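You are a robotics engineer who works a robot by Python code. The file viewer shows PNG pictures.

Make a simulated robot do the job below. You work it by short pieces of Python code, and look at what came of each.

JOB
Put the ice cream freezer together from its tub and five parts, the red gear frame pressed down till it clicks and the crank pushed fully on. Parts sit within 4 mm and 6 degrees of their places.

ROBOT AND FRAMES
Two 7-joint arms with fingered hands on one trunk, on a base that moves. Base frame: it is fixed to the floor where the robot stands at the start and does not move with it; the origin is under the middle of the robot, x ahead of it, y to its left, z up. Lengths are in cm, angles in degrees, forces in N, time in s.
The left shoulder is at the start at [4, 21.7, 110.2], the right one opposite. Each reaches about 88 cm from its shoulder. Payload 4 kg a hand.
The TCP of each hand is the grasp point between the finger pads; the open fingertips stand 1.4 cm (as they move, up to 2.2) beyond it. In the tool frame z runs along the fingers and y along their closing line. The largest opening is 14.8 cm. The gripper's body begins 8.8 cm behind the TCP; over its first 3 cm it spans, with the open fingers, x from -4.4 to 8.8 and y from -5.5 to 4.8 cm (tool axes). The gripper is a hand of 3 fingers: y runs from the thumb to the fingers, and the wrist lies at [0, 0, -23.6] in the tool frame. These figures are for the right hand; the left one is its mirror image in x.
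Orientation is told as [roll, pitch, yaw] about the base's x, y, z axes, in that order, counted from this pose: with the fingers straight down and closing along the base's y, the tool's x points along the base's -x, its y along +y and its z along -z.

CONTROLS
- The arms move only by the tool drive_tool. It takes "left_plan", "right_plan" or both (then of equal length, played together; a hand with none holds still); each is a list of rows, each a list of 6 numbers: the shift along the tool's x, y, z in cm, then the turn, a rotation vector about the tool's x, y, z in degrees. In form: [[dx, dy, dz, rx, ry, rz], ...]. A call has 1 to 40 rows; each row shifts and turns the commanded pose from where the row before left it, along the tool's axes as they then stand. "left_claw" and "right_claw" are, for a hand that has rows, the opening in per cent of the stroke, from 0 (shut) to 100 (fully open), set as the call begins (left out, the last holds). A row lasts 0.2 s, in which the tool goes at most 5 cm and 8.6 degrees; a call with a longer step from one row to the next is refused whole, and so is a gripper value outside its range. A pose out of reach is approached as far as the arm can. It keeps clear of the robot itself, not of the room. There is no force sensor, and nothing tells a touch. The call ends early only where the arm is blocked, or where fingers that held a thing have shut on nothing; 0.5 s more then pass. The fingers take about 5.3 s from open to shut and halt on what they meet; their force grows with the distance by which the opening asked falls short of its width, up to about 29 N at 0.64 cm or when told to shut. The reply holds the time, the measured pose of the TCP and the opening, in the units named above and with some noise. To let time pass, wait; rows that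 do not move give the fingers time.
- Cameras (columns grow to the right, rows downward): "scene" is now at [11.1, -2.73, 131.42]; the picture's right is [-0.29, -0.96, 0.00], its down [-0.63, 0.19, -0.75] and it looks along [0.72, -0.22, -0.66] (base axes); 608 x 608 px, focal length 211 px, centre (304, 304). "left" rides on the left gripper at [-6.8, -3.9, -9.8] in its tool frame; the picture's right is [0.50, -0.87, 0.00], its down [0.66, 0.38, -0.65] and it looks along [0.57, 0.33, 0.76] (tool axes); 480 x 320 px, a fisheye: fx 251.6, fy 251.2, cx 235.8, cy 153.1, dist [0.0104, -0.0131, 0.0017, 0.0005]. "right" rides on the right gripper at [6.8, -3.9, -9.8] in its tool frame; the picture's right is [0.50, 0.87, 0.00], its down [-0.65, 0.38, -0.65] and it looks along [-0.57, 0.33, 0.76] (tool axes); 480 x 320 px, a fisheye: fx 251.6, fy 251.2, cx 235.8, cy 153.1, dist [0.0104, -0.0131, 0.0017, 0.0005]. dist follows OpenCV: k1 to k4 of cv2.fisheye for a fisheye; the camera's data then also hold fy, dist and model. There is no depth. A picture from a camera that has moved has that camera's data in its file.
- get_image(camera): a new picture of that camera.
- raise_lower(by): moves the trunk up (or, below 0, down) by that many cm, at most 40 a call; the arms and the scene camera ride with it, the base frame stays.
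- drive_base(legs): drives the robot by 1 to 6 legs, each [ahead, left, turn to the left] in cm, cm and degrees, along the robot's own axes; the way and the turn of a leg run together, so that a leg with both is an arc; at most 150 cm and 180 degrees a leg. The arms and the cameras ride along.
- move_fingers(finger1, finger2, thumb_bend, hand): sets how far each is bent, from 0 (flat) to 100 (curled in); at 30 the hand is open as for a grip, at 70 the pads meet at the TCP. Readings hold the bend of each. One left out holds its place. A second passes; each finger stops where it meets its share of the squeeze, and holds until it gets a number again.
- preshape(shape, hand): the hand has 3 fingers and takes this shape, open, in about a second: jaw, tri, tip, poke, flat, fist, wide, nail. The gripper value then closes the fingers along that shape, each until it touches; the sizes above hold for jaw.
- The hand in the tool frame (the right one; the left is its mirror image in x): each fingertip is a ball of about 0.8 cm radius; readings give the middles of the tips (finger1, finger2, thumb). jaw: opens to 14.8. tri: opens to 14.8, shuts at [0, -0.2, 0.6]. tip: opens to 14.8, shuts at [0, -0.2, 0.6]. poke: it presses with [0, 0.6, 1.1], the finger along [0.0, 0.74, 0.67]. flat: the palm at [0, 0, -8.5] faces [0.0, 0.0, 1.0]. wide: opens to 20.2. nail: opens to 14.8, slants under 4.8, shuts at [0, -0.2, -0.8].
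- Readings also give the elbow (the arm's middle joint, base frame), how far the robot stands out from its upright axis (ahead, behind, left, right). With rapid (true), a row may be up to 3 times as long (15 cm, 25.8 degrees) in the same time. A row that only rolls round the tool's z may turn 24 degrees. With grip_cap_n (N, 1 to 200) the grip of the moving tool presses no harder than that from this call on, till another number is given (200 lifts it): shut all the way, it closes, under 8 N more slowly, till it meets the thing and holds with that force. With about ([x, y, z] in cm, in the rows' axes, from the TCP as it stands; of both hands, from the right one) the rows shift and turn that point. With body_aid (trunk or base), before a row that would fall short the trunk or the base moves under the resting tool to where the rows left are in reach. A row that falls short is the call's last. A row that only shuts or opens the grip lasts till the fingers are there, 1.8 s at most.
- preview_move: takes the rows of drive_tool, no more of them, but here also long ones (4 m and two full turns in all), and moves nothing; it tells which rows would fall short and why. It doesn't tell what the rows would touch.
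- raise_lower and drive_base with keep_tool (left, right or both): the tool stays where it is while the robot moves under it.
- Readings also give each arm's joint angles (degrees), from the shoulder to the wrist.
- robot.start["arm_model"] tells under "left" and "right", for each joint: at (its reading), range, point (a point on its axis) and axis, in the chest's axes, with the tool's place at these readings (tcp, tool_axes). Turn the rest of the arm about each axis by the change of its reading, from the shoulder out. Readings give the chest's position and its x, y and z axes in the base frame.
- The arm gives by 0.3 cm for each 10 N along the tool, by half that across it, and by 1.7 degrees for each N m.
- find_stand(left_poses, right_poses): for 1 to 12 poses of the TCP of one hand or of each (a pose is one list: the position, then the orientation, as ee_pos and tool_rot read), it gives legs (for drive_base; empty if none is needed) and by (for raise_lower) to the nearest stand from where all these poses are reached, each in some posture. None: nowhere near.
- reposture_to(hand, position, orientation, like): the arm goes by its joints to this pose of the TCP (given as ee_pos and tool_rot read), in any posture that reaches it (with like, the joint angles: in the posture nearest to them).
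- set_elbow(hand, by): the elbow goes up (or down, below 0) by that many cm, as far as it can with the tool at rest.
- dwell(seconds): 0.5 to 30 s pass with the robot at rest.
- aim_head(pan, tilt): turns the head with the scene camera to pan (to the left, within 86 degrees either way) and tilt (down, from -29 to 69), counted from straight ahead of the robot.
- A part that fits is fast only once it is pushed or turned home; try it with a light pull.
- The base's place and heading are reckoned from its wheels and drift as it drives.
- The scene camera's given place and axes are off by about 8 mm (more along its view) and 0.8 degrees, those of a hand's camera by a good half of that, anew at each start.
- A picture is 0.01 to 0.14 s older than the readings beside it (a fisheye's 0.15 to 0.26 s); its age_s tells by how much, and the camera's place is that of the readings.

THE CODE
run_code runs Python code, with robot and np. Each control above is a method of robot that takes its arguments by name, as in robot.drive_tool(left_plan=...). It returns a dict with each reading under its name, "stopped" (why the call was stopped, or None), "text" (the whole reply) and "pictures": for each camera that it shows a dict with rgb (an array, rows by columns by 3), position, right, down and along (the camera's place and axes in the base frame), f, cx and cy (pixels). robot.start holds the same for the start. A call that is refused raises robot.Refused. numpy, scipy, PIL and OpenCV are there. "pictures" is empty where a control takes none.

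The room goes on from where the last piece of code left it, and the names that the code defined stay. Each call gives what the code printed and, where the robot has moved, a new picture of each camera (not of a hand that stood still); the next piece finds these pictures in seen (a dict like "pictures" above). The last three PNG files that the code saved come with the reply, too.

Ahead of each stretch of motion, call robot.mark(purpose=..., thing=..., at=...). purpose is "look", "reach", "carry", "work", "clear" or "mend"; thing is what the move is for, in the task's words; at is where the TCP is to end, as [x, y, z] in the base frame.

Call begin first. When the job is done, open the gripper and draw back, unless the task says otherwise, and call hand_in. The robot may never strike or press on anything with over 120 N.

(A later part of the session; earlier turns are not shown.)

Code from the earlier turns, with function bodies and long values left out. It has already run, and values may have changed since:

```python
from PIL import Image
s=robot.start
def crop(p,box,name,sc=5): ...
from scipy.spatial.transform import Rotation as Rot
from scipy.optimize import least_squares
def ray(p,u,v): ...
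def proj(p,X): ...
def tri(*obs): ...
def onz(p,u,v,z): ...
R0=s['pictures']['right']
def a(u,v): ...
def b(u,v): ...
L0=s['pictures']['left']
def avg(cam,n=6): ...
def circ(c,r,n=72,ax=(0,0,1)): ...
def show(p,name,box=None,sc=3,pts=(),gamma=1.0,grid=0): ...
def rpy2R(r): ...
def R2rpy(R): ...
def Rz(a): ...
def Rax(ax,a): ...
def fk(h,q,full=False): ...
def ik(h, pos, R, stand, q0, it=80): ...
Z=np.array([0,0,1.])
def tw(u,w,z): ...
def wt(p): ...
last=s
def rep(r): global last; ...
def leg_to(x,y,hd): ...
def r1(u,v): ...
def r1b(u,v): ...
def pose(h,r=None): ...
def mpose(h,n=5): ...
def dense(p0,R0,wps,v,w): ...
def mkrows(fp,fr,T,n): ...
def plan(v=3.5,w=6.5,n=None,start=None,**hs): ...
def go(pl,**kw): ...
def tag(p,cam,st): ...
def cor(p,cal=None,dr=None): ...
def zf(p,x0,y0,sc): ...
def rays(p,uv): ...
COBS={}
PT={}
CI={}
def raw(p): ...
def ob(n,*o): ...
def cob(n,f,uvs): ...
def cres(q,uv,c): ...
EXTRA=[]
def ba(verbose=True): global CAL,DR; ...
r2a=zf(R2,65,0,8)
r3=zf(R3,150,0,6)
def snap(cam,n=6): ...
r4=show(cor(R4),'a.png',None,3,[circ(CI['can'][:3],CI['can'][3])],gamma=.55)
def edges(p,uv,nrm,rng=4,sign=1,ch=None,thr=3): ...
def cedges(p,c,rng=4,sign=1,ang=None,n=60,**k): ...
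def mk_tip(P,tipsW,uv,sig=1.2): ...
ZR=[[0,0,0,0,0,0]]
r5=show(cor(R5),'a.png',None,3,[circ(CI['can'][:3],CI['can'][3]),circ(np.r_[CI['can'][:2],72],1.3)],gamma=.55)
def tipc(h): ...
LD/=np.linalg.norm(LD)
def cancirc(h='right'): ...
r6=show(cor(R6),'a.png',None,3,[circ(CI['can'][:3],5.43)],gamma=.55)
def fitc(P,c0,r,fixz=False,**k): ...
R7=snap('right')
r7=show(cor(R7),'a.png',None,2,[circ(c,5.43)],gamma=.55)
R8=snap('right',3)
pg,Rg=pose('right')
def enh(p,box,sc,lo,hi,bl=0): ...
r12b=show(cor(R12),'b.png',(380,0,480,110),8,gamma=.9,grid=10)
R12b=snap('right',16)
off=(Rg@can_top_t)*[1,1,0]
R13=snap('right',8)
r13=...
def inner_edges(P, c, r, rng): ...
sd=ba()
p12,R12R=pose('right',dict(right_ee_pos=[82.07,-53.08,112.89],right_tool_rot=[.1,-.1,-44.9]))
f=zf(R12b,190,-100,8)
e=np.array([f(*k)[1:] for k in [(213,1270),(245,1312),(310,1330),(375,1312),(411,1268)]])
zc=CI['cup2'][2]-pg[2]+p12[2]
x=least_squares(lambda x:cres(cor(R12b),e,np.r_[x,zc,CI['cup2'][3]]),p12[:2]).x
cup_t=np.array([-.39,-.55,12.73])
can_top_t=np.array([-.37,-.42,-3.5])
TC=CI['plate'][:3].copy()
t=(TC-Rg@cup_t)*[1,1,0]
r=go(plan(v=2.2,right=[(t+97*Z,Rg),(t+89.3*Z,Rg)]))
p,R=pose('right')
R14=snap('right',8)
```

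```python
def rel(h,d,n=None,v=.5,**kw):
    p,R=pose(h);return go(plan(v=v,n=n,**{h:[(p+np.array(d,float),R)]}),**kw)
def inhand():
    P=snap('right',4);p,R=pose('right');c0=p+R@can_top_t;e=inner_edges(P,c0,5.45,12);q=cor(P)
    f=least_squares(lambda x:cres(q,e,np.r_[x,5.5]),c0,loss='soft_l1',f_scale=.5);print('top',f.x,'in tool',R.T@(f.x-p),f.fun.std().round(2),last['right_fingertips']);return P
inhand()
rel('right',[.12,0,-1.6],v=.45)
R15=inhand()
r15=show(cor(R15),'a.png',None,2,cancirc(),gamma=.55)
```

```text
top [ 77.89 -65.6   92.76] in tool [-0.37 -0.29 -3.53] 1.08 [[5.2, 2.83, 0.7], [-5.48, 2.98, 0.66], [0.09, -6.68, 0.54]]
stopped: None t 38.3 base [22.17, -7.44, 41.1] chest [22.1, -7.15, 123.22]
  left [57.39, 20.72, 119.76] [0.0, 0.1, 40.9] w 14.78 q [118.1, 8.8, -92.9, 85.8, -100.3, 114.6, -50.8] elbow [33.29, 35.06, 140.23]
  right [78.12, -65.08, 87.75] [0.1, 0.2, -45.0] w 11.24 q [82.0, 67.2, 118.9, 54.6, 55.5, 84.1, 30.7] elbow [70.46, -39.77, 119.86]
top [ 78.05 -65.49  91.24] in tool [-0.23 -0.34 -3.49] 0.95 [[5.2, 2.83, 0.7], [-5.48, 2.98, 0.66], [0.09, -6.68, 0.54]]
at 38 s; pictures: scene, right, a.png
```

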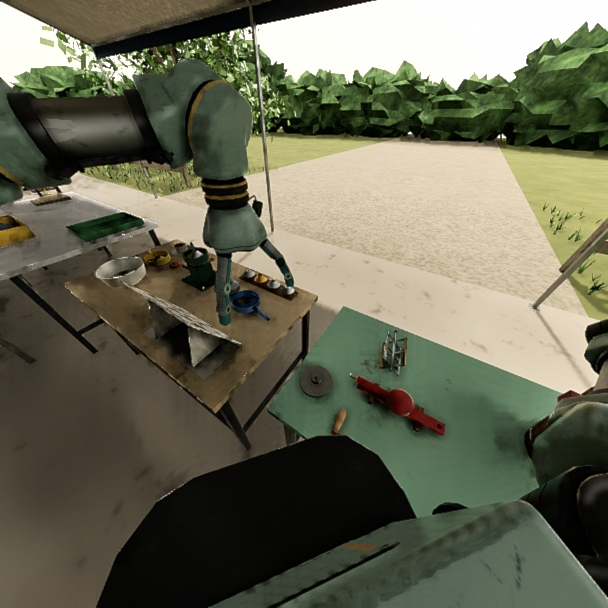

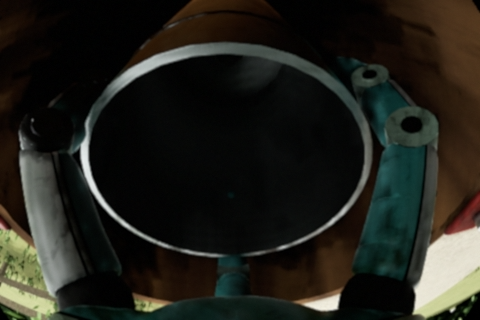

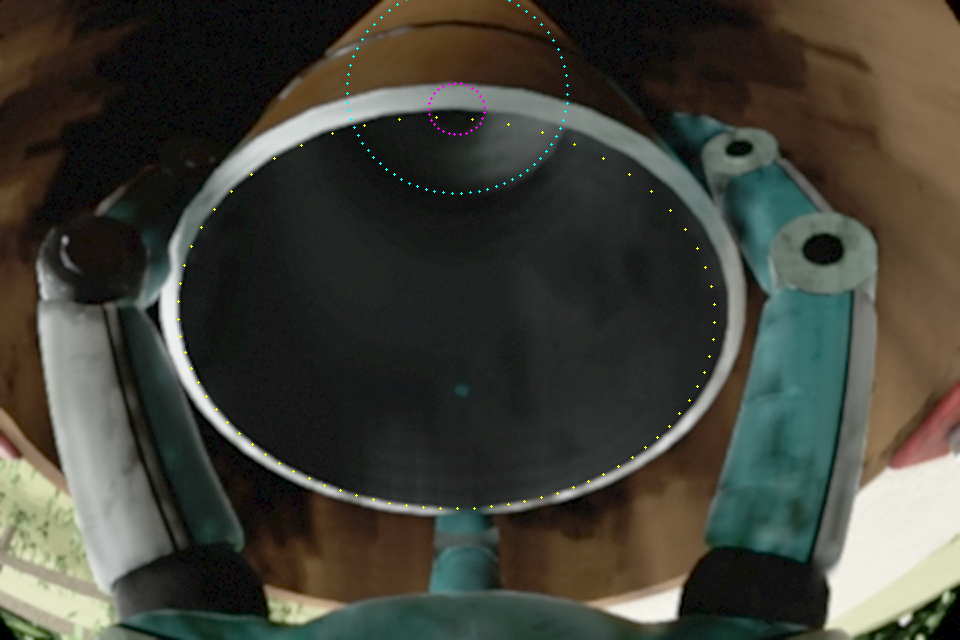

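```python
MNT={}
for h,P in (('right',R0),('left',L0)):
    p,R=pose(h,s);MNT[h]=(R.T@(P['position']-p),R.T@np.c_[P['right'],P['down'],P['along']]);print(MNT[h])
for P in (R14,R15): print(P['position'],P['along'].round(4).tolist())
print([robot.get_image(camera='right')['pictures']['right']['position'] for i in range(4)])
p,R=pose('right');print(p+R@MNT['right'][0])
rel('right',[0,0,-.8],v=.3)
R16=inhand()
Image.fromarray(np.clip(128+3*(R16['rgb'].astype(float)-R15['rgb']),0,255).astype(np.uint8)).resize((960,640)).save('b.png')
```

```text
(array([ 6.65, -3.91, -9.73]), array([[ 0.5 , -0.65, -0.57],
       [ 0.87,  0.38,  0.33],
       [-0.  , -0.65,  0.76]]))
(array([-6.86, -3.96, -9.67]), array([[ 0.5 ,  0.65,  0.57],
       [-0.87,  0.38,  0.33],
       [-0.  , -0.65,  0.76]]))
[ 70.24 -63.14  98.98] [0.6303, -0.166, -0.7584]
[ 70.41 -63.06  97.45] [0.6299, -0.1644, -0.759]
[array([ 70.41, -63.06,  97.45]), array([ 70.41, -63.06,  97.45]), array([ 70.41, -63.06,  97.45]), array([ 70.41, -63.06,  97.45])]
[ 70.67 -63.18  97.49]
stopped: None t 39.3 base [22.17, -7.44, 41.1] chest [22.05, -7.11, 123.23]
  left [57.35, 20.76, 119.77] [0.0, 0.1, 40.9] w 14.78 q [118.1, 8.8, -92.9, 85.8, -100.3, 114.6, -50.8] elbow [33.29, 35.06, 140.23]
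  right [78.09, -64.9, 87.02] [0.1, 0.1, -45.0] w 11.24 q [81.6, 67.5, 120.9, 54.3, 55.2, 82.4, 31.6] elbow [70.13, -39.84, 119.81]
top [ 78.17 -65.38  90.74] in tool [-0.39 -0.28 -3.72] 0.59 [[5.2, 2.83, 0.7], [-5.51, 2.91, 0.66], [0.09, -6.68, 0.54]]
at 39 s; pictures: scene, right, b.png
```

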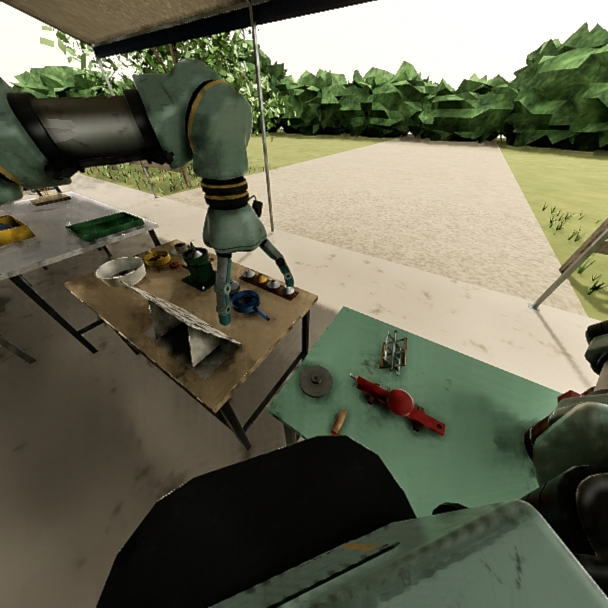

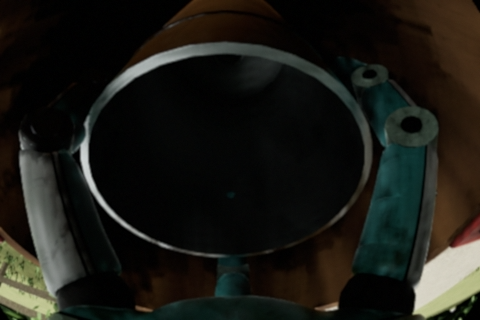

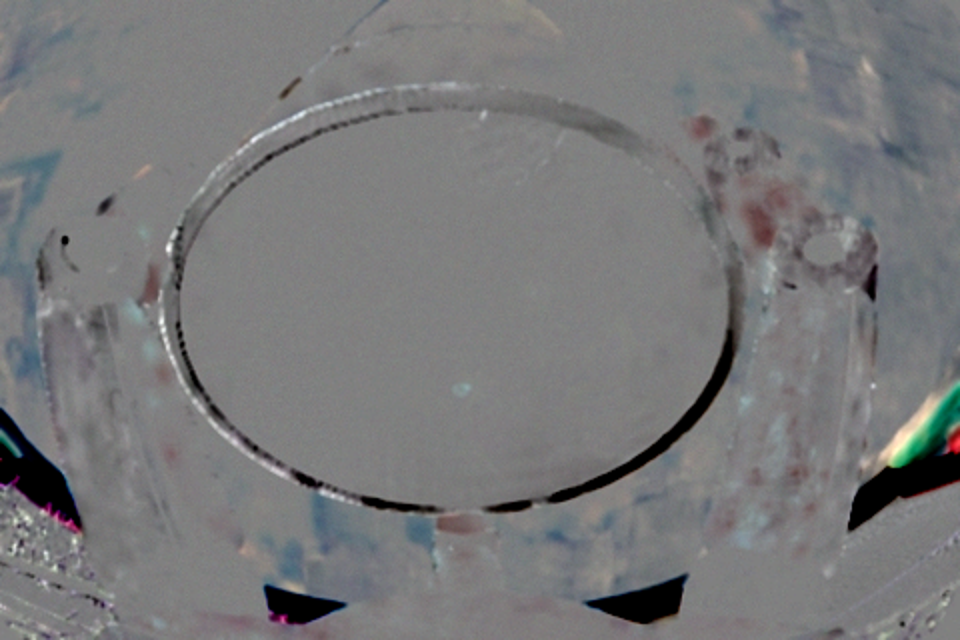

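```python
print(R16['position']-R15['position'])
rel('right',[0,0,-.5],v=.25)
R17=inhand();print(R17['position']-R16['position'])
Image.fromarray(np.clip(128+3*(R17['rgb'].astype(float)-R16['rgb']),0,255).astype(np.uint8)).resize((960,640)).save('b.png')
```

```text
[ 0.1   0.11 -0.6 ]
stopped: None t 40.0 base [22.17, -7.44, 41.1] chest [21.89, -6.97, 123.26]
  left [57.34, 20.72, 119.73] [0.0, 0.1, 40.9] w 14.78 q [118.1, 8.7, -92.9, 85.7, -100.3, 114.6, -50.8] elbow [33.37, 34.74, 139.95]
  right [77.99, -65.08, 86.94] [0.3, 0.1, -45.0] w 11.23 q [81.4, 67.9, 121.6, 53.9, 55.1, 82.1, 31.8] elbow [70.31, -40.05, 119.71]
top [ 78.02 -65.47  90.61] in tool [-0.29 -0.24 -3.67] 0.49 [[5.2, 2.83, 0.7], [-5.51, 2.91, 0.66], [0.09, -6.68, 0.54]]
[-0.15 -0.05 -0.19]
at 40 s; pictures: scene, b.png
```

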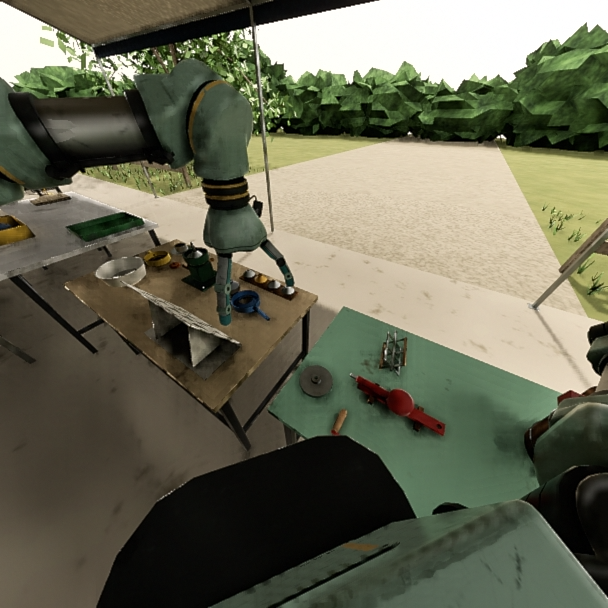

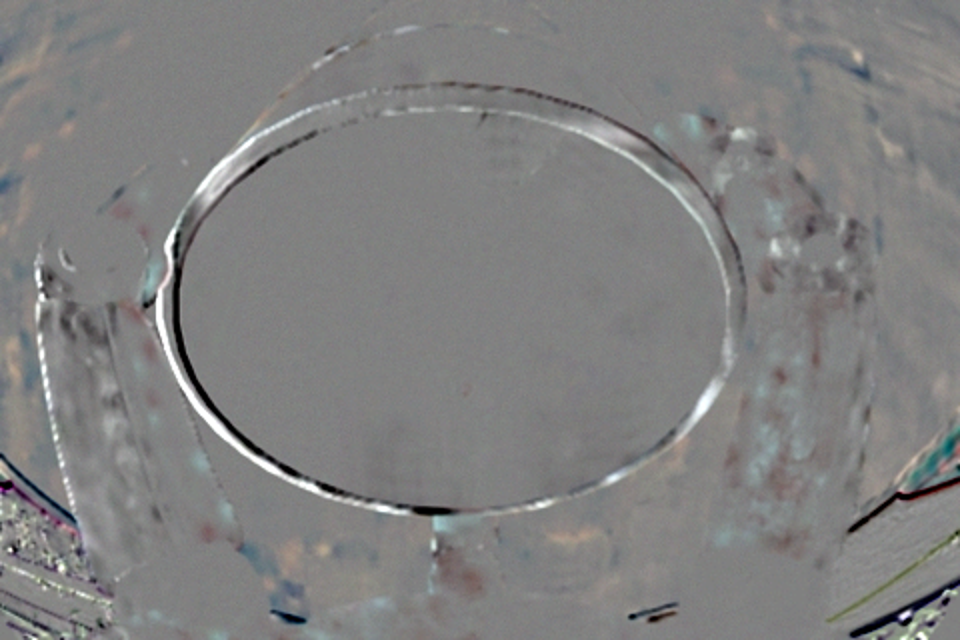

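```python
robot.mark(purpose='clear',thing='can',at=[78,-65,106])
rel('right',[0,0,.4],n=2,right_claw=88)
p,R=pose('right')
r=go(plan(v=3,right=[(p+[0,0,9],R),(p+[.5,1.5,19],R)]))
R18=snap('right',10)
r18=show(cor(R18),'a.png',(80,0,400,170),4,[circ(np.r_[TC[:2],90.65],5.5),circ(np.r_[TC[:2],74.4],1.25),[PT['pinR'],PT['pinL']],circ(CI['rim'][:3],CI['rim'][3])],gamma=.5)
```

```text
stopped: None t 41.0 base [22.17, -7.44, 41.1] chest [22.05, -7.11, 123.13]
  left [57.37, 20.7, 119.73] [0.0, 0.1, 40.9] w 14.78 q [118.2, 8.7, -92.9, 85.7, -100.3, 114.6, -50.8] elbow [33.37, 34.74, 139.95]
  right [78.01, -64.93, 86.93] [0.2, 0.1, -45.0] w 12.72 q [81.4, 67.7, 121.4, 54.0, 55.0, 82.2, 31.8] elbow [69.91, -39.95, 119.91]
stopped: None t 43.4 base [22.17, -7.44, 41.1] chest [22.07, -7.09, 123.13]
  left [57.39, 20.7, 119.73] [0.0, 0.1, 40.9] w 14.78 q [118.2, 8.7, -92.9, 85.7, -100.3, 114.6, -50.8] elbow [33.37, 34.74, 139.95]
  right [78.64, -63.41, 106.03] [0.1, 0.1, -45.0] w 12.99 q [107.4, 60.5, 77.4, 61.7, 44.7, 112.1, 16.1] elbow [71.69, -36.38, 128.17]
at 43 s; pictures: scene, right, a.png
```

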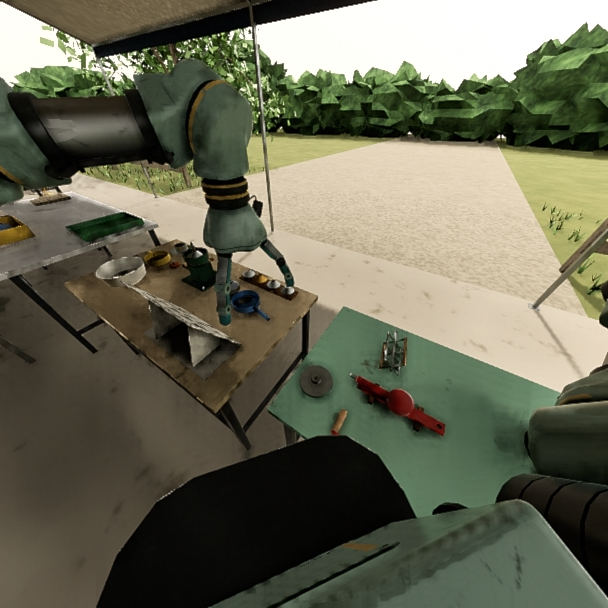

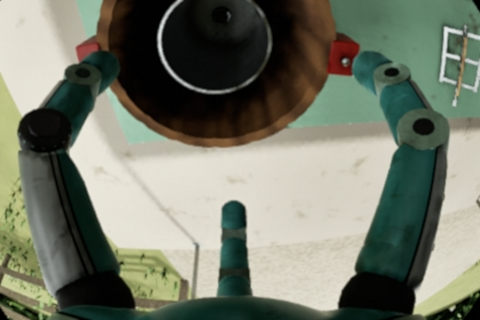

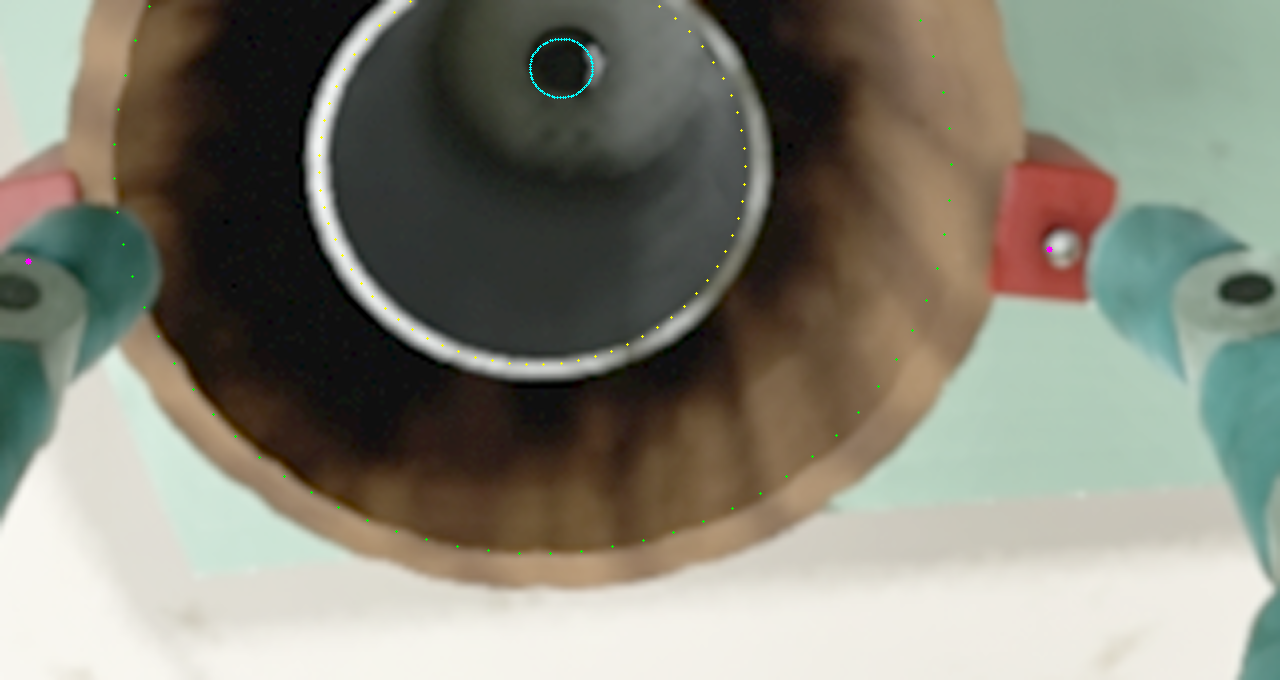

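```python
q=cor(R18)
e=cedges(R18,np.r_[TC[:2],90.65,5.9],rng=5,sign=-1,ang=[(-130,90)]);f=least_squares(lambda x:cres(q,e,np.r_[x[:2],90.65,x[2]]),np.r_[TC[:2],5.9],loss='soft_l1',f_scale=.3);print('can outer',f.x,f.fun.std())
e=cedges(R18,np.r_[TC[:2],93.45,11.5],rng=5,sign=1,ch=(0,1,0),ang=[(-150,-120),(-80,60),(90,120)]);f=least_squares(lambda x:cres(q,e,np.r_[x[:2],93.45,x[2]]),np.r_[TC[:2],11.5],loss='soft_l1',f_scale=.3);print('tub outer',f.x,f.fun.std())
CI['rimo']=np.r_[TC[:2],93.45,11.5];COBS['rimo']=[(R18,e)]
EXTRA.append(lambda C,pt,ci,cal:(ci['rimo']-ci['rim'])[:3]/.04)
ob('pinL',r18(1063,249));ob('lugL1',r18(1119,180));ob('lugL2',r18(1087,301),r2a(1000,1039),r1(866,1082))
Rd=rpy2R([0,0,1.1]);DG=np.array([92.8,-14.17+1.47,76.8])
robot.mark(purpose='reach',thing='dasher',at=DG.tolist())
p,R=pose('right')
pl=plan(right=[([86,-38,103],rpy2R([0,0,-20])),(DG+[0,-2,16],Rd),(DG+[0,0,9],Rd)])
print(robot.preview_move(**pl)['text'])
r=go(pl,right_claw=100)
R19=snap('right',8)
r19=show(cor(R19),'a.png',(80,0,400,240),4,[[PT[k] for k in ('dtop','dbot','d1','d2','d3','d4','d5')]],gamma=.8)
```

```text
can outer [ 77.86 -65.56   5.91] 0.0917953703590201
tub outer [ 77.78 -65.46  11.58] 0.35487293061220637
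every row is in reach
right fingertips at the last pose, as now bent (base frame): [[86.3, -9.3, 85.2], [99.0, -9.0, 85.2], [92.9, -20.0, 85.1]]
stopped: None t 48.3 base [22.17, -7.44, 41.1] chest [22.05, -6.99, 123.49]
  left [57.36, 20.74, 119.74] [0.0, 0.1, 40.9] w 14.78 q [117.8, 8.8, -92.8, 86.3, -100.5, 114.3, -50.1] elbow [33.29, 34.99, 140.52]
  right [92.62, -13.05, 85.6] [0.1, -0.2, 1.4] w 14.64 q [76.0, 1.1, 95.8, 72.1, 72.9, 96.5, 25.6] elbow [67.89, -0.79, 114.49]
at 48 s; pictures: scene, right, a.png
```

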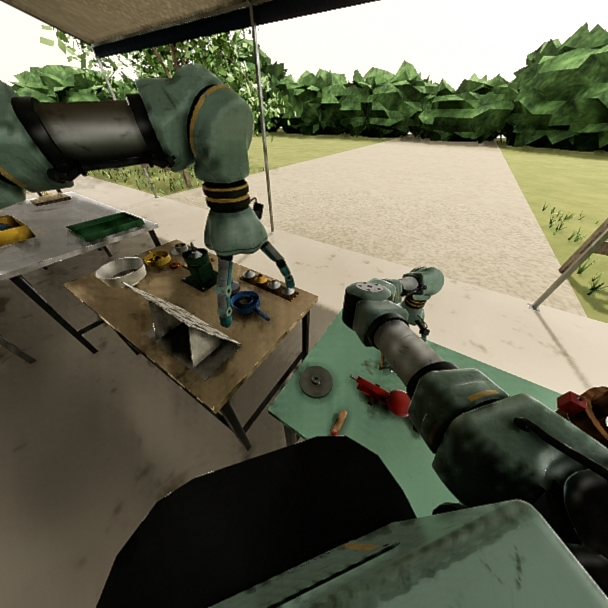

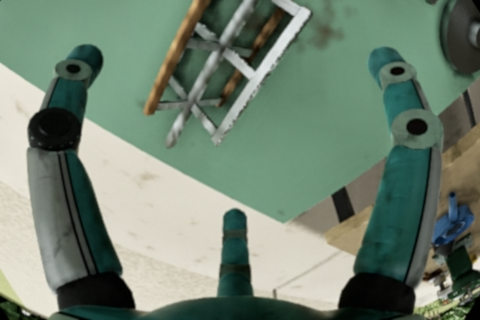

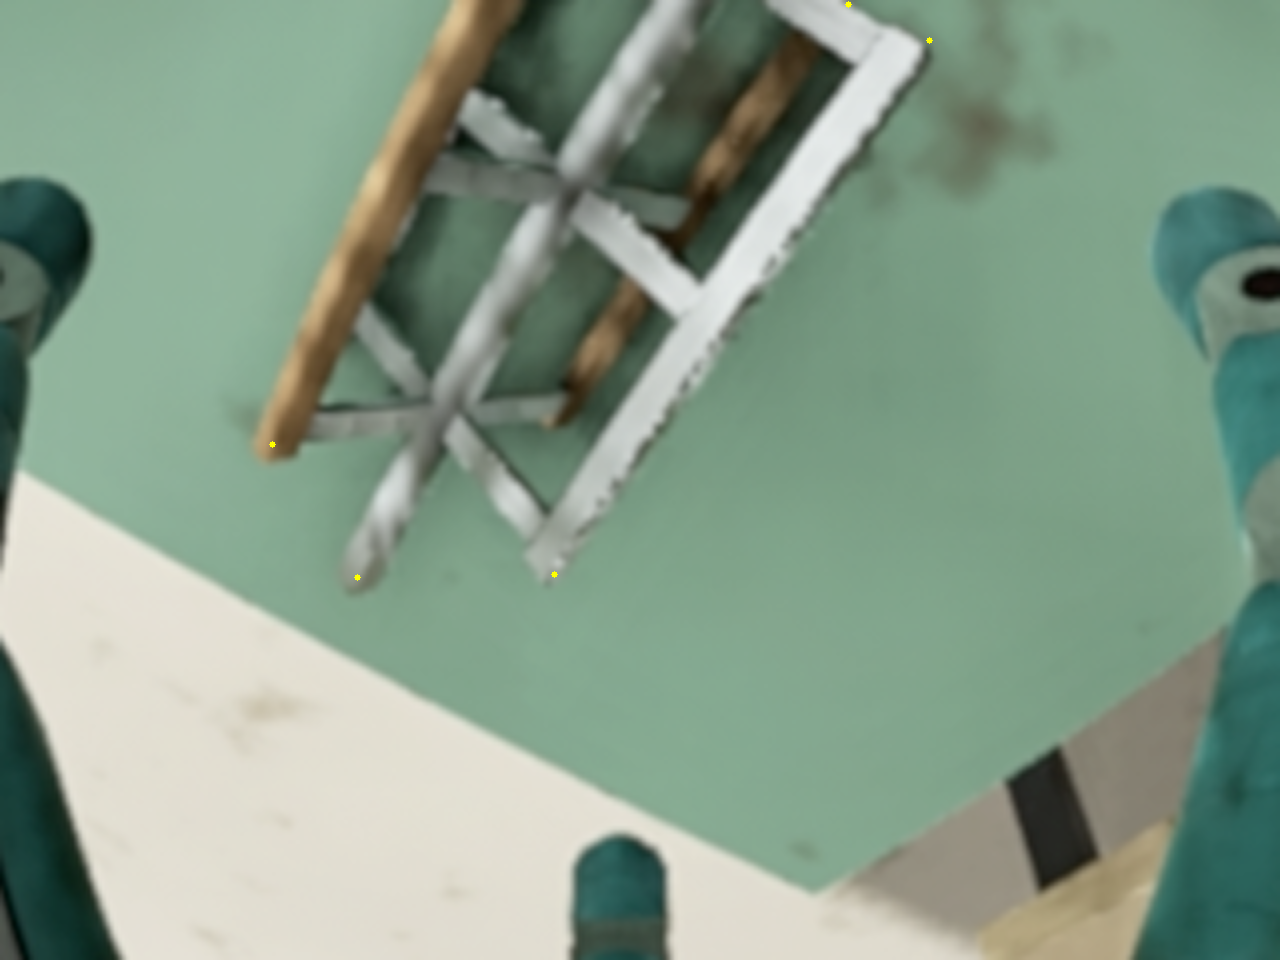

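```python
ob('dtop',r19(357,586));ob('d2',r19(932,48),r6(503,40));ob('d3',r19(551,586),r6(600,280));ob('d4',r19(268,457),r6(482,308));ob('tcFL',r19(816,895));ob('stain',r19(985,132))
ob('j2',r19(566,188),r3(365,271),r12b(272,288),r6(496,158));ob('j3',r19(444,410),r3(212,336),r12b(263,492),r6(538,255));ob('j1',r3(518,220),r12b(270,78),r6(457,63))
ob('dbot',r6(444,24));ob('d6',r6(378,93),r3(497,155));ob('d5',r6(527,22));ob('d7',r19(550,425),r6(607,227),r4(478,285))
import io,contextlib
def baq(keys=()):
    b=io.StringIO()
    with contextlib.redirect_stdout(b): sd=ba()
    for l in b.getvalue().split('\n'):
        if l.split(' ')[0] in list(keys)+['scene','left','right'] or l.startswith('{'): print(l)
    return sd
sd=baq('dtop dbot d1 d2 d3 d4 d5 d6 d7 j1 j2 j3 stain tcFL pinL pinR rim rimo plate lugL1 lugL2 lugR1 lugR2'.split())
def toolpose(P):
    m=MNT[P['cam']];B=np.c_[P['right'],P['down'],P['along']];R=Rot.from_matrix(B@m[1].T).as_matrix();return P['position']-R@m[0],R
for nm,f,uvs in (('open',r4,((1243,379),(1186,211))),('13.6',r7,((838,252),(785,144))),('can',r5,((1261,379),(1146,224))),('shut',r6,((1015,411),(850,322)))):
    out=[]
    for uv in uvs:
        o,d=ray(*f(*uv));p,R=toolpose(raw(f(0,0)[0]));o=R.T@(o-p);d=R.T@d;n=np.array([.5,-.866,0]);X=o+d*(1.0-o@n)/(d@n);out.append((round(X@[.866,.5,0],2),round(X[2],2)))
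    print(nm,np.array(out).ravel())
```

```text
pinR [ 74.5  -77.41  94.61] [0.5 0.9 0.2]
pinL [ 80.99 -53.48  94.62] [0.9 1.  0.6]
d1 [ 85.9  -18.41  70.61] [0.3 1.2 0.5 1.2]
d2 [ 85.52 -10.99  77.69] [0.6 0.5 0.9 0.2 0.2 1.5]
d3 [ 99.62 -10.56  77.8 ] [0.7 0.2 0.9 0.5 0.4 0.7]
dtop [105.42 -13.88  73.86] [0.3 0.6 1.1 0.8 0.9 0.9 0.6 0.8]
dbot [ 84.05 -14.37  74.36] [0.9 0.6 1.2 1.3 2. ]
tcFL [116.09  12.54  69.73] [0.5 0.2 0.6 0.5 0.3 0.3]
stain [86.14 -6.02 70.37] [1.3 0.3 0.3 1.1 0.2 0.6]
d4 [ 99.86 -17.62  77.32] [1.3 0.9 0.2 0.2 0.4 1.5 2.2]
d5 [ 85.74 -11.01  70.54] [1.2 0.6 0.3 2.2]
lugR1 [ 72.38 -78.13  93.98] [0.3 0.5 0.2]
lugR2 [ 75.66 -79.27  93.67] [0.6 0.5 0.3]
lugL1 [ 79.53 -51.85  94.28] [0.9 0.3 1.3]
lugL2 [ 83.   -52.47  93.63] [0.5 0.9 0.3]
j2 [ 92.26 -14.57  74.5 ] [0.9 0.7 1.2 0.7]
j3 [ 98.56 -14.34  74.65] [0.6 0.3 1.9 0.8]
j1 [ 86.19 -14.79  74.22] [1.1 0.7 0.9]
d6 [ 85.82 -18.    78.04] [0.4 0.5]
d7 [ 99.82 -10.84  70.36] [1.1 1.3 1.4]
plate [ 77.71 -65.45  72.64   4.61] [0.27, 0.36]
rim [ 77.69 -65.44  93.76   9.98] [0.59, 0.24]
rimo [ 77.66 -65.4   93.75  11.43] [0.39]
scene [-0.07  0.83  0.59  0.27  0.6  -0.68] +- [0.37 0.42 0.2  0.28 0.23 0.14]
left [ 0.59  0.21 -0.56 -0.73 -0.55  0.11] +- [0.15 0.11 0.1  0.17 0.19 0.2 ]
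right [-0.13  0.37 -0.01 -0.45  0.66 -0.22] +- [0.04 0.06 0.06 0.04 0.05 0.05]
{0: array([ 0.09, -0.28,  0.65]), 1: array([0.11, 0.12, 0.44]), 2: array([0., 0., 0.])}
open [ 6.5  -4.45  7.58 -1.38]
13.6 [ 6.46 -5.08  7.2  -2.13]
can [ 6.49 -5.1   6.78 -2.02]
shut [ 4.13 -4.18  2.74 -1.41]
at 48 s; pictures: none, as the robot has not moved
```

```python
DG=np.array([92.7,-12.95,77.1]);Rd=rpy2R([0,0,1.5])
r=go(plan(v=2.2,right=[(DG,Rd)]))
R20=snap('right',4)
r=go(dict(right_plan=ZR),right_claw=61);print(r['right_fingertips'],r['right_bend'])
R21=snap('right',6)
DK=('dtop','dbot','d1','d2','d3','d4','d5','d6','d7','j1','j2','j3')
r20=show(cor(R20),'a.png',None,2,[[PT[k] for k in DK]],gamma=.8)
r21=show(cor(R21),'b.png',None,3,[[PT[k] for k in DK]],gamma=.8)
```

```text
stopped: None t 49.7 base [22.17, -7.44, 41.1] chest [22.04, -6.99, 123.49]
  left [57.35, 20.74, 119.74] [0.0, 0.1, 40.9] w 14.78 q [117.8, 8.8, -92.8, 86.3, -100.5, 114.3, -50.1] elbow [33.29, 34.99, 140.52]
  right [92.88, -12.74, 77.25] [0.1, 0.1, 1.4] w 14.64 q [66.7, 4.1, 96.2, 60.3, 82.3, 89.6, 35.1] elbow [67.87, -3.36, 108.8]
stopped: None t 52.5 base [22.17, -7.44, 41.1] chest [22.05, -6.99, 123.49]
  left [57.37, 20.74, 119.73] [0.0, 0.1, 40.9] w 14.78 q [117.8, 8.8, -92.8, 86.3, -100.5, 114.3, -50.1] elbow [33.29, 34.99, 140.52]
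  right [92.92, -12.85, 77.23] [0.1, 0.0, 1.4] w 8.67 q [66.8, 4.1, 96.1, 60.2, 82.2, 89.6, 35.3] elbow [67.65, -3.36, 108.88]
[[4.37, 2.54, 0.56], [-4.44, 2.45, 0.56], [-0.05, -5.15, 0.58]] [47.0, 47.0, 47.0]
at 52 s; pictures: scene, right, a.png, b.png
```

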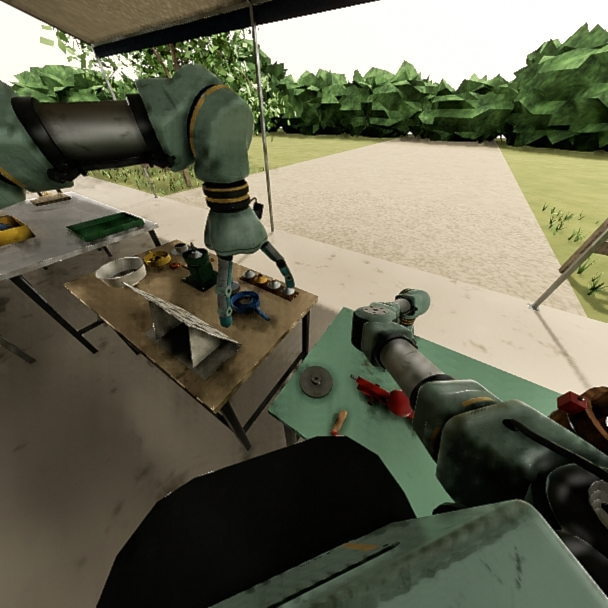

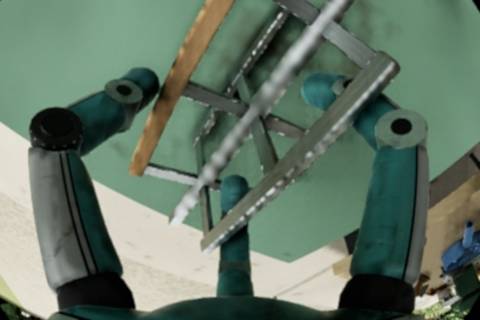

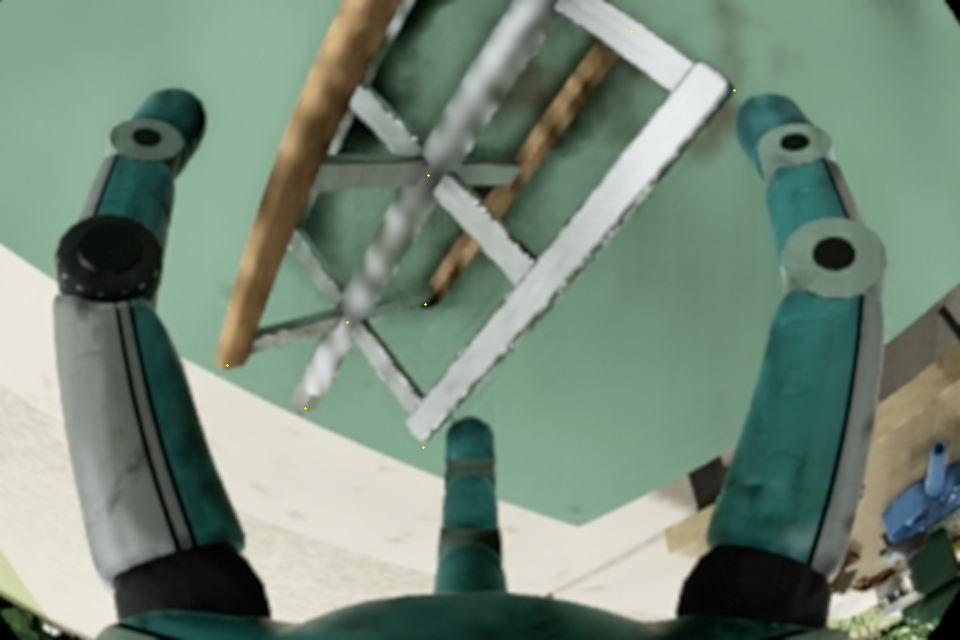

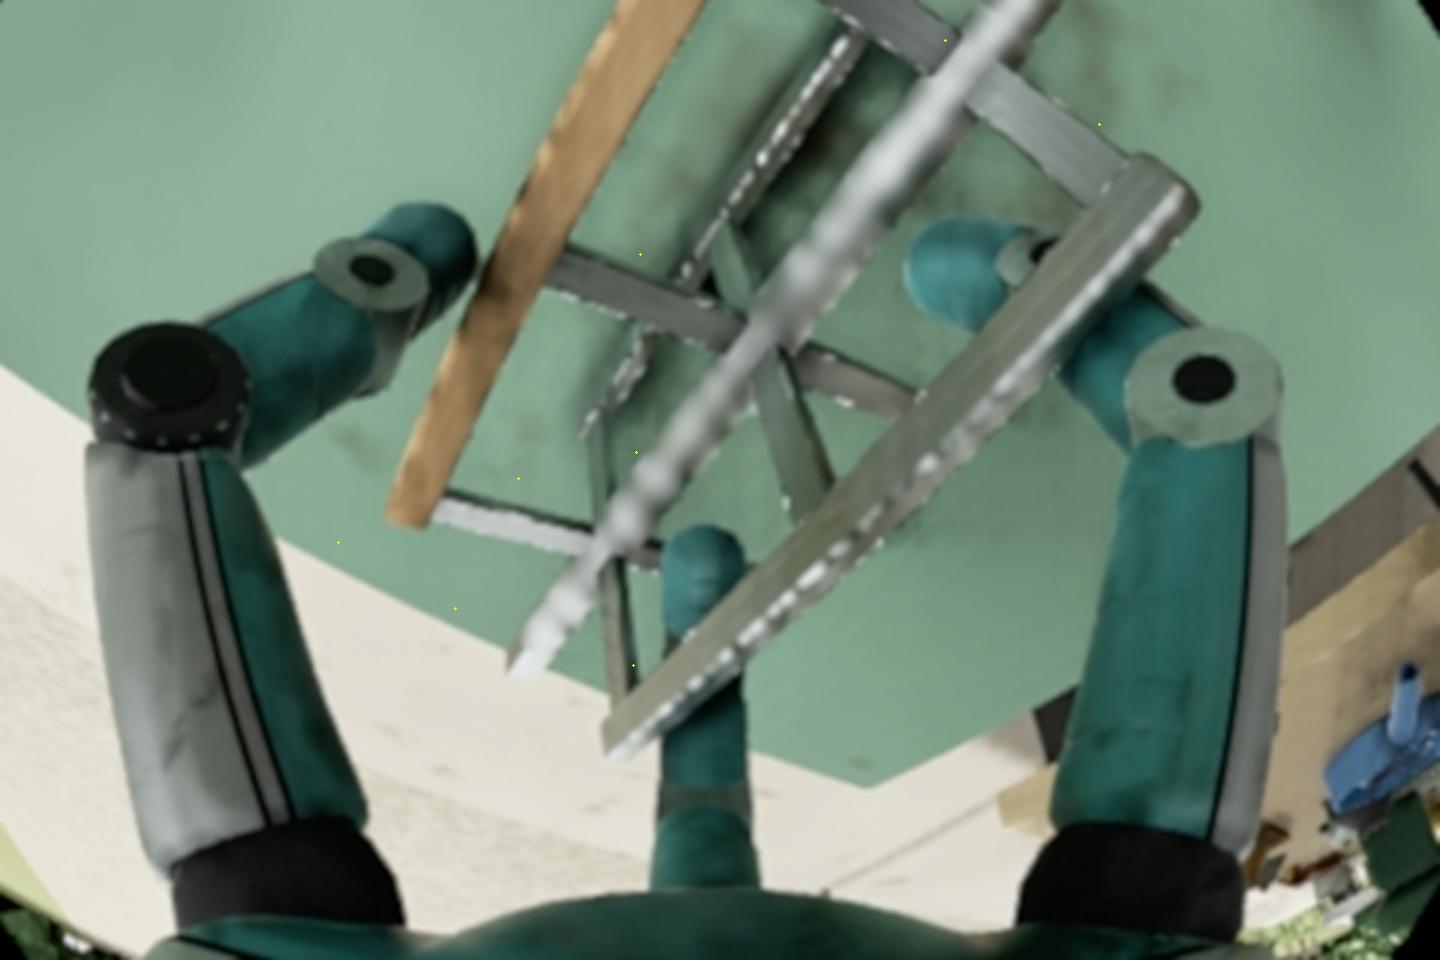

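```python
ob('dtop',r20(304,409));ob('d2',r20(730,88));ob('d3',r20(424,443));ob('d4',r20(224,367));ob('j2',r20(435,170));ob('j3',r20(352,316));ob('tcFL',r20(581,526));ob('d7',r20(430,306))
sd=baq(DK)
ax=PT['dtop']-PT['dbot'];ax[2]=0;ax/=np.linalg.norm(ax);D0=PT['j2']-ax*((PT['j2']-PT['dbot'])@ax)
m=(np.cross(Z,ax)+Z)/2**.5;RD0=np.c_[m,np.cross(ax,m),ax]
for k in DK: print(k,RD0.T@(PT[k]-D0))
```

```text
d1 [ 85.9  -18.43  70.58] [0.3 1.1 0.5 1.1]
d2 [ 85.54 -11.01  77.56] [0.8 0.4 0.9 0.3 0.9 1.3 0.4]
d3 [ 99.66 -10.55  77.67] [0.7 0.1 0.7 0.4 1.  1.  0.4]
dtop [105.4  -13.92  73.94] [0.5 0.6 1.1 0.8 1.2 0.8 0.5 0.6 0.4]
dbot [ 84.04 -14.4   74.35] [0.9 0.7 1.2 1.3 2. ]
d4 [ 99.77 -17.67  77.52] [2.2 0.8 0.4 0.4 0.7 1.4 1.6 0.7]
d5 [ 85.73 -11.03  70.56] [1.3 0.6 0.4 2.2]
j2 [ 92.24 -14.52  74.22] [1.9 0.5 0.8 1.6 1.5]
j3 [ 98.79 -14.25  74.1 ] [0.9 0.5 0.8 2.4 0.8]
j1 [ 86.17 -14.8   74.23] [1.  0.6 0.9]
d6 [ 85.81 -18.03  78.02] [0.4 0.5]
d7 [ 99.69 -10.75  70.55] [1.9 1.4 1.2 0.5]
scene [-0.08  0.9   0.56  0.32  0.62 -0.68] +- [0.37 0.42 0.2  0.29 0.23 0.14]
left [ 0.57  0.22 -0.56 -0.73 -0.52  0.13] +- [0.15 0.11 0.1  0.17 0.19 0.2 ]
right [-0.16  0.39 -0.01 -0.4   0.67 -0.2 ] +- [0.04 0.05 0.06 0.04 0.04 0.05]
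{0: array([ 0.09, -0.31,  0.67]), 1: array([0.12, 0.13, 0.43]), 2: array([0., 0., 0.])}
dtop [ 0.02 -0.41 21.37]
dbot [ 0.31 -0.12 -0.  ]
d1 [-5.24  0.1   1.77]
d2 [ 4.95 -0.22  1.58]
d3 [ 5.13 -0.25 15.71]
d4 [-0.02  4.68 15.66]
d5 [-0.02 -5.16  1.77]
d6 [0.31 5.07 1.7 ]
d7 [-0.05 -5.14 15.73]
j1 [-0.1   0.12  2.13]
j2 [ 0.  -0.   8.2]
j3 [ 0.   -0.17 14.76]
at 52 s; pictures: none, as the robot has not moved
```

```python
DM=dict(dtop=(0,0,21.37),dbot=(0,0,0),d1=(-5.05,0,1.65),d8=(-5.05,0,15.7),d2=(5.05,0,1.6),d3=(5.05,0,15.7),d4=(0,4.8,15.7),d5=(0,-5.05,1.7),d6=(0,5.05,1.7),d7=(0,-5.05,15.7),j1=(0,0,2.15),j2=(0,0,8.3),j3=(0,0,14.8))
DM={k:np.array(v,float) for k,v in DM.items()}
def fitpose(M,obs,p0,R0_,extra=None):
    def f(x):
        R=Rot.from_rotvec(x[3:]).as_matrix()@R0_
        o=[proj(cor(raw(P)),x[:3]+R@M[k])[0]-[u,v] for k,(P,u,v) in obs]
        if extra: o.append(extra(x[:3],R))
        return np.concatenate(o)
    so=least_squares(f,np.r_[p0,0,0,0],loss='soft_l1',f_scale=1.5);print('res',so.fun.round(1))
    return so.x[:3],Rot.from_rotvec(so.x[3:]).as_matrix()@R0_
Dp,DR_=fitpose(DM,[('dtop',r21(519,673)),('d2',r21(1197,197)),('d3',r21(617,762)),('d4',r21(397,522)),('j2',r21(770,332)),('j3',r21(612,543)),('j1',r21(960,70)),('d8',r21(584,438))],D0,RD0)
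def wire(p,R):
    L=[('dbot','dtop'),('d1','d8'),('d2','d3'),('d6','d4'),('d5','d7'),('d1','d2'),('d8','d3'),('d5','d6'),('d4','d7')]
    return np.concatenate([p+np.linspace(DM[a_],DM[b_],25)@R.T for a_,b_ in L])
def dtool(Dp,DR_,h='right'):
    p,R=pose(h)
    for k in DM: print(k,R.T@(Dp+DR_@DM[k]-p),'z',round((Dp+DR_@DM[k])[2],2))
dtool(Dp,DR_)
```

```text
res [-0.4 -0.4 -0.4 -1.   0.2 -0.2  1.6  0.6 -2.   3.2 -0.3  0.8  3.8  0.2 -0.5 -4.8]
dtop [-12.43   0.91   1.89] z 75.34
dbot [8.94 0.98 1.83] z 75.4
d1 [7.31 0.   6.79] z 70.44
d8 [-6.74 -0.04  6.83] z 70.4
d2 [ 7.32  1.95 -3.12] z 80.35
d3 [-6.78  1.91 -3.08] z 80.31
d4 [-6.75 -3.78  0.95] z 76.28
d5 [7.23 5.93 2.81] z 74.43
d6 [ 7.25 -3.98  0.86] z 76.36
d7 [-6.77  5.89  2.85] z 74.39
j1 [6.79 0.97 1.84] z 75.4
j2 [0.64 0.95 1.85] z 75.38
j3 [-5.86  0.93  1.87] z 75.36
at 52 s; pictures: none, as the robot has not moved
```

```python
for uv,n_,e_ in (((1203,378),[.5,-.866,0],[.866,.5,0]),((371,270),[1,0,0],[0,-1,0])):
    o,d=ray(*r21(*uv));p,R=pose('right');o=R.T@(o-p);d=R.T@d;n=np.array(n_);X=o+d*(1.0-o@n)/(d@n);print(X@e_,X[2])
p,R=pose('right')
robot.mark(purpose='mend',thing='dasher',at=(p+R@[0,4.9,4.0]).tolist())
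r=go(plan(v=.7,right=[(p+R@[0,1.5,.1],R),(p+R@[0,3.8,1.3],R),(p+R@[0,4.9,2.8],R),(p+R@[0,4.95,4.0],R)]),right_claw=86);print(r['right_fingertips'])
R22=snap('right',6)
r22=show(cor(R22),'a.png',None,3,gamma=.8)
```

```text
6.314757555972164 -4.738281393156307
5.4353767536492565 -1.8272315976732383
stopped: None t 56.0 base [22.17, -7.44, 41.1] chest [22.04, -6.99, 123.49]
  left [57.36, 20.73, 119.74] [0.0, 0.1, 40.9] w 14.78 q [117.8, 8.8, -92.8, 86.3, -100.5, 114.3, -50.1] elbow [33.29, 34.99, 140.52]
  right [92.72, -7.67, 73.3] [0.1, 0.1, 1.4] w 12.77 q [63.2, 3.6, 94.1, 48.5, 85.2, 84.3, 49.0] elbow [66.82, -3.75, 106.99]
[[6.18, 3.64, 0.57], [-6.22, 3.55, 0.61], [0.05, -7.12, 0.59]]
at 56 s; pictures: scene, right, a.png
```

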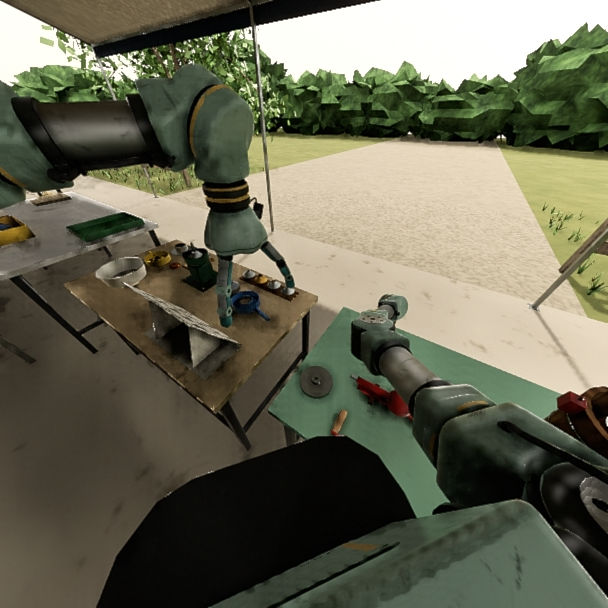

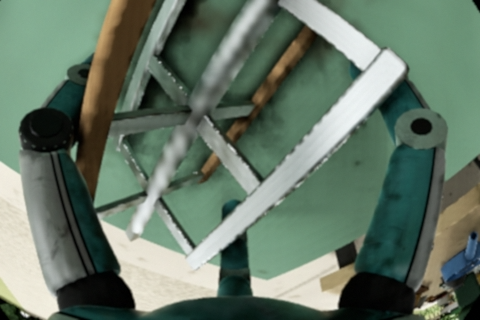

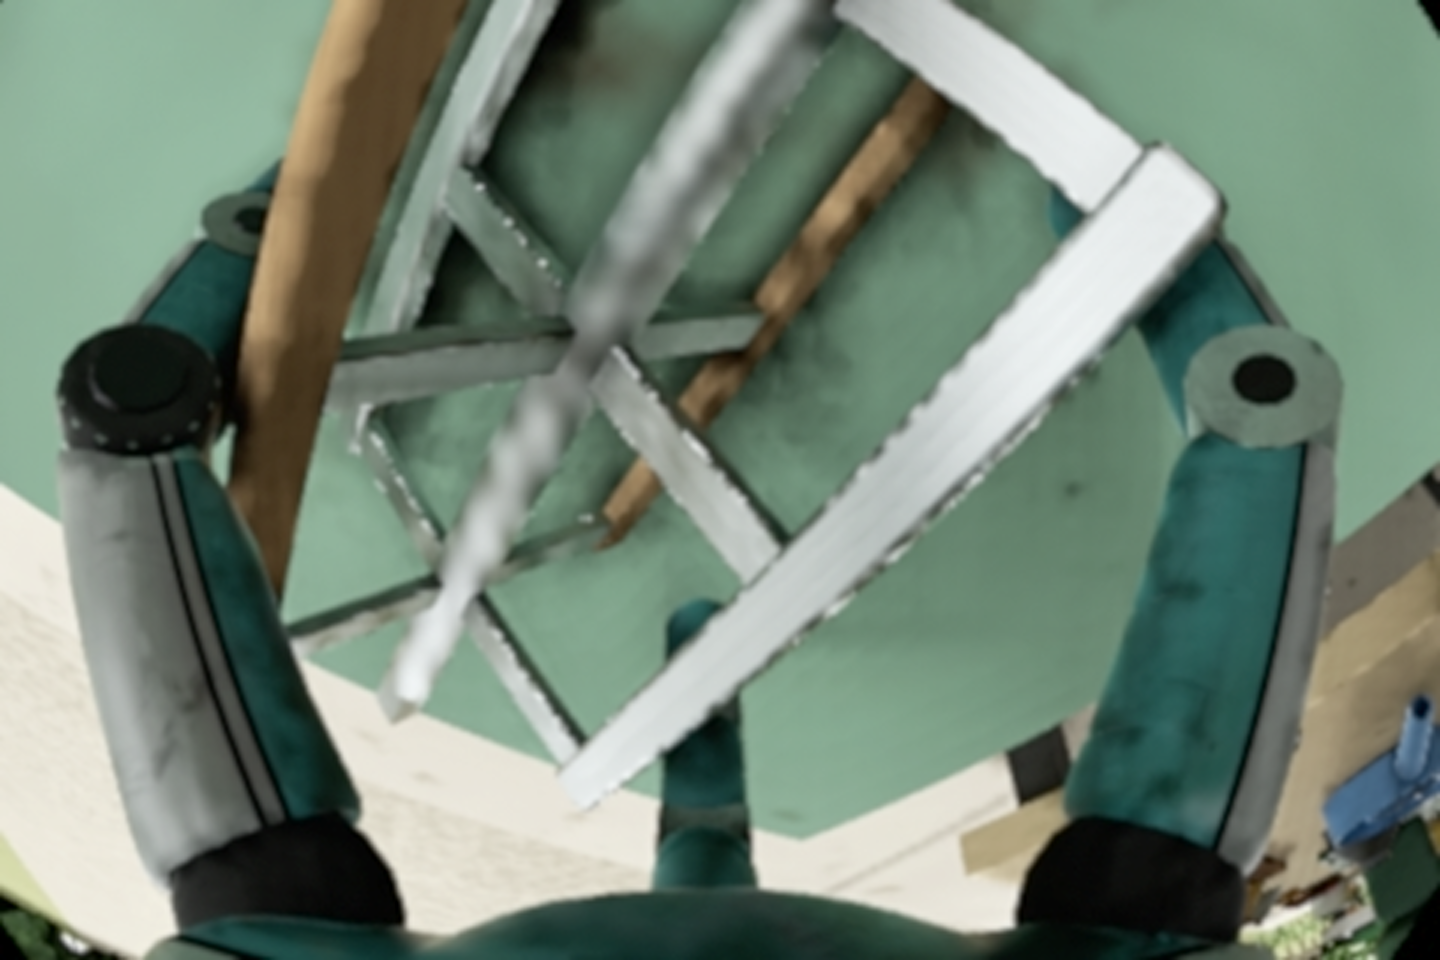

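```python
Dp,DR_=fitpose(DM,[('dtop',r22(397,712)),('d2',r22(1221,205)),('d3',r22(587,812)),('j2',r22(592,340)),('j3',r22(462,582)),('d8',r22(354,455)),('d7',r22(603,548))],Dp,RD0)
dtool(Dp,DR_)
robot.mark(purpose='reach',thing='dasher',at=pose('right')[0].tolist())
r=go(dict(right_plan=ZR),right_claw=50);print(r['right_fingertips'],r['right_bend'])
R23=snap('right',2);R23=snap('right',5)
r23=show(cor(R23),'a.png',None,3,[wire(Dp,DR_)],gamma=.8)
```

```text
res [-0.2  1.1 -0.2 -0.3 -0.5 -0.8  0.5  1.3 -0.2  1.1 -1.  -6.4  4.  -0.5]
dtop [-12.56  -2.36  -0.8 ] z 74.07
dbot [ 8.81 -2.33 -0.63] z 73.94
d1 [ 7.14 -5.84  2.99] z 70.31
d8 [-6.91 -5.86  2.88] z 70.4
d2 [ 7.24  1.18 -4.27] z 77.59
d3 [-6.86  1.16 -4.38] z 77.67
d4 [-6.86 -5.8  -4.09] z 77.37
d5 [7.08 1.3  2.87] z 70.45
d6 [ 7.15 -5.96 -4.15] z 77.45
d7 [-6.92  1.28  2.76] z 70.53
j1 [ 6.66 -2.33 -0.65] z 73.95
j2 [ 0.51 -2.34 -0.7 ] z 73.99
j3 [-5.99 -2.35 -0.75] z 74.03
stopped: None t 57.8 base [22.17, -7.44, 41.1] chest [22.02, -6.98, 123.49]
  left [57.33, 20.74, 119.74] [0.0, 0.1, 40.9] w 14.78 q [117.8, 8.8, -92.8, 86.3, -100.5, 114.3, -50.1] elbow [33.29, 34.99, 140.52]
  right [92.82, -7.67, 73.34] [0.5, 0.0, 1.0] w 5.7 q [63.2, 3.7, 94.3, 48.5, 85.4, 84.4, 48.8] elbow [66.82, -3.75, 106.99]
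[[1.52, 1.62, 0.21], [-1.4, 1.52, 0.16], [0.05, -4.2, 0.5]] [64.0, 65.0, 50.0]
at 58 s; pictures: scene, right, a.png
```

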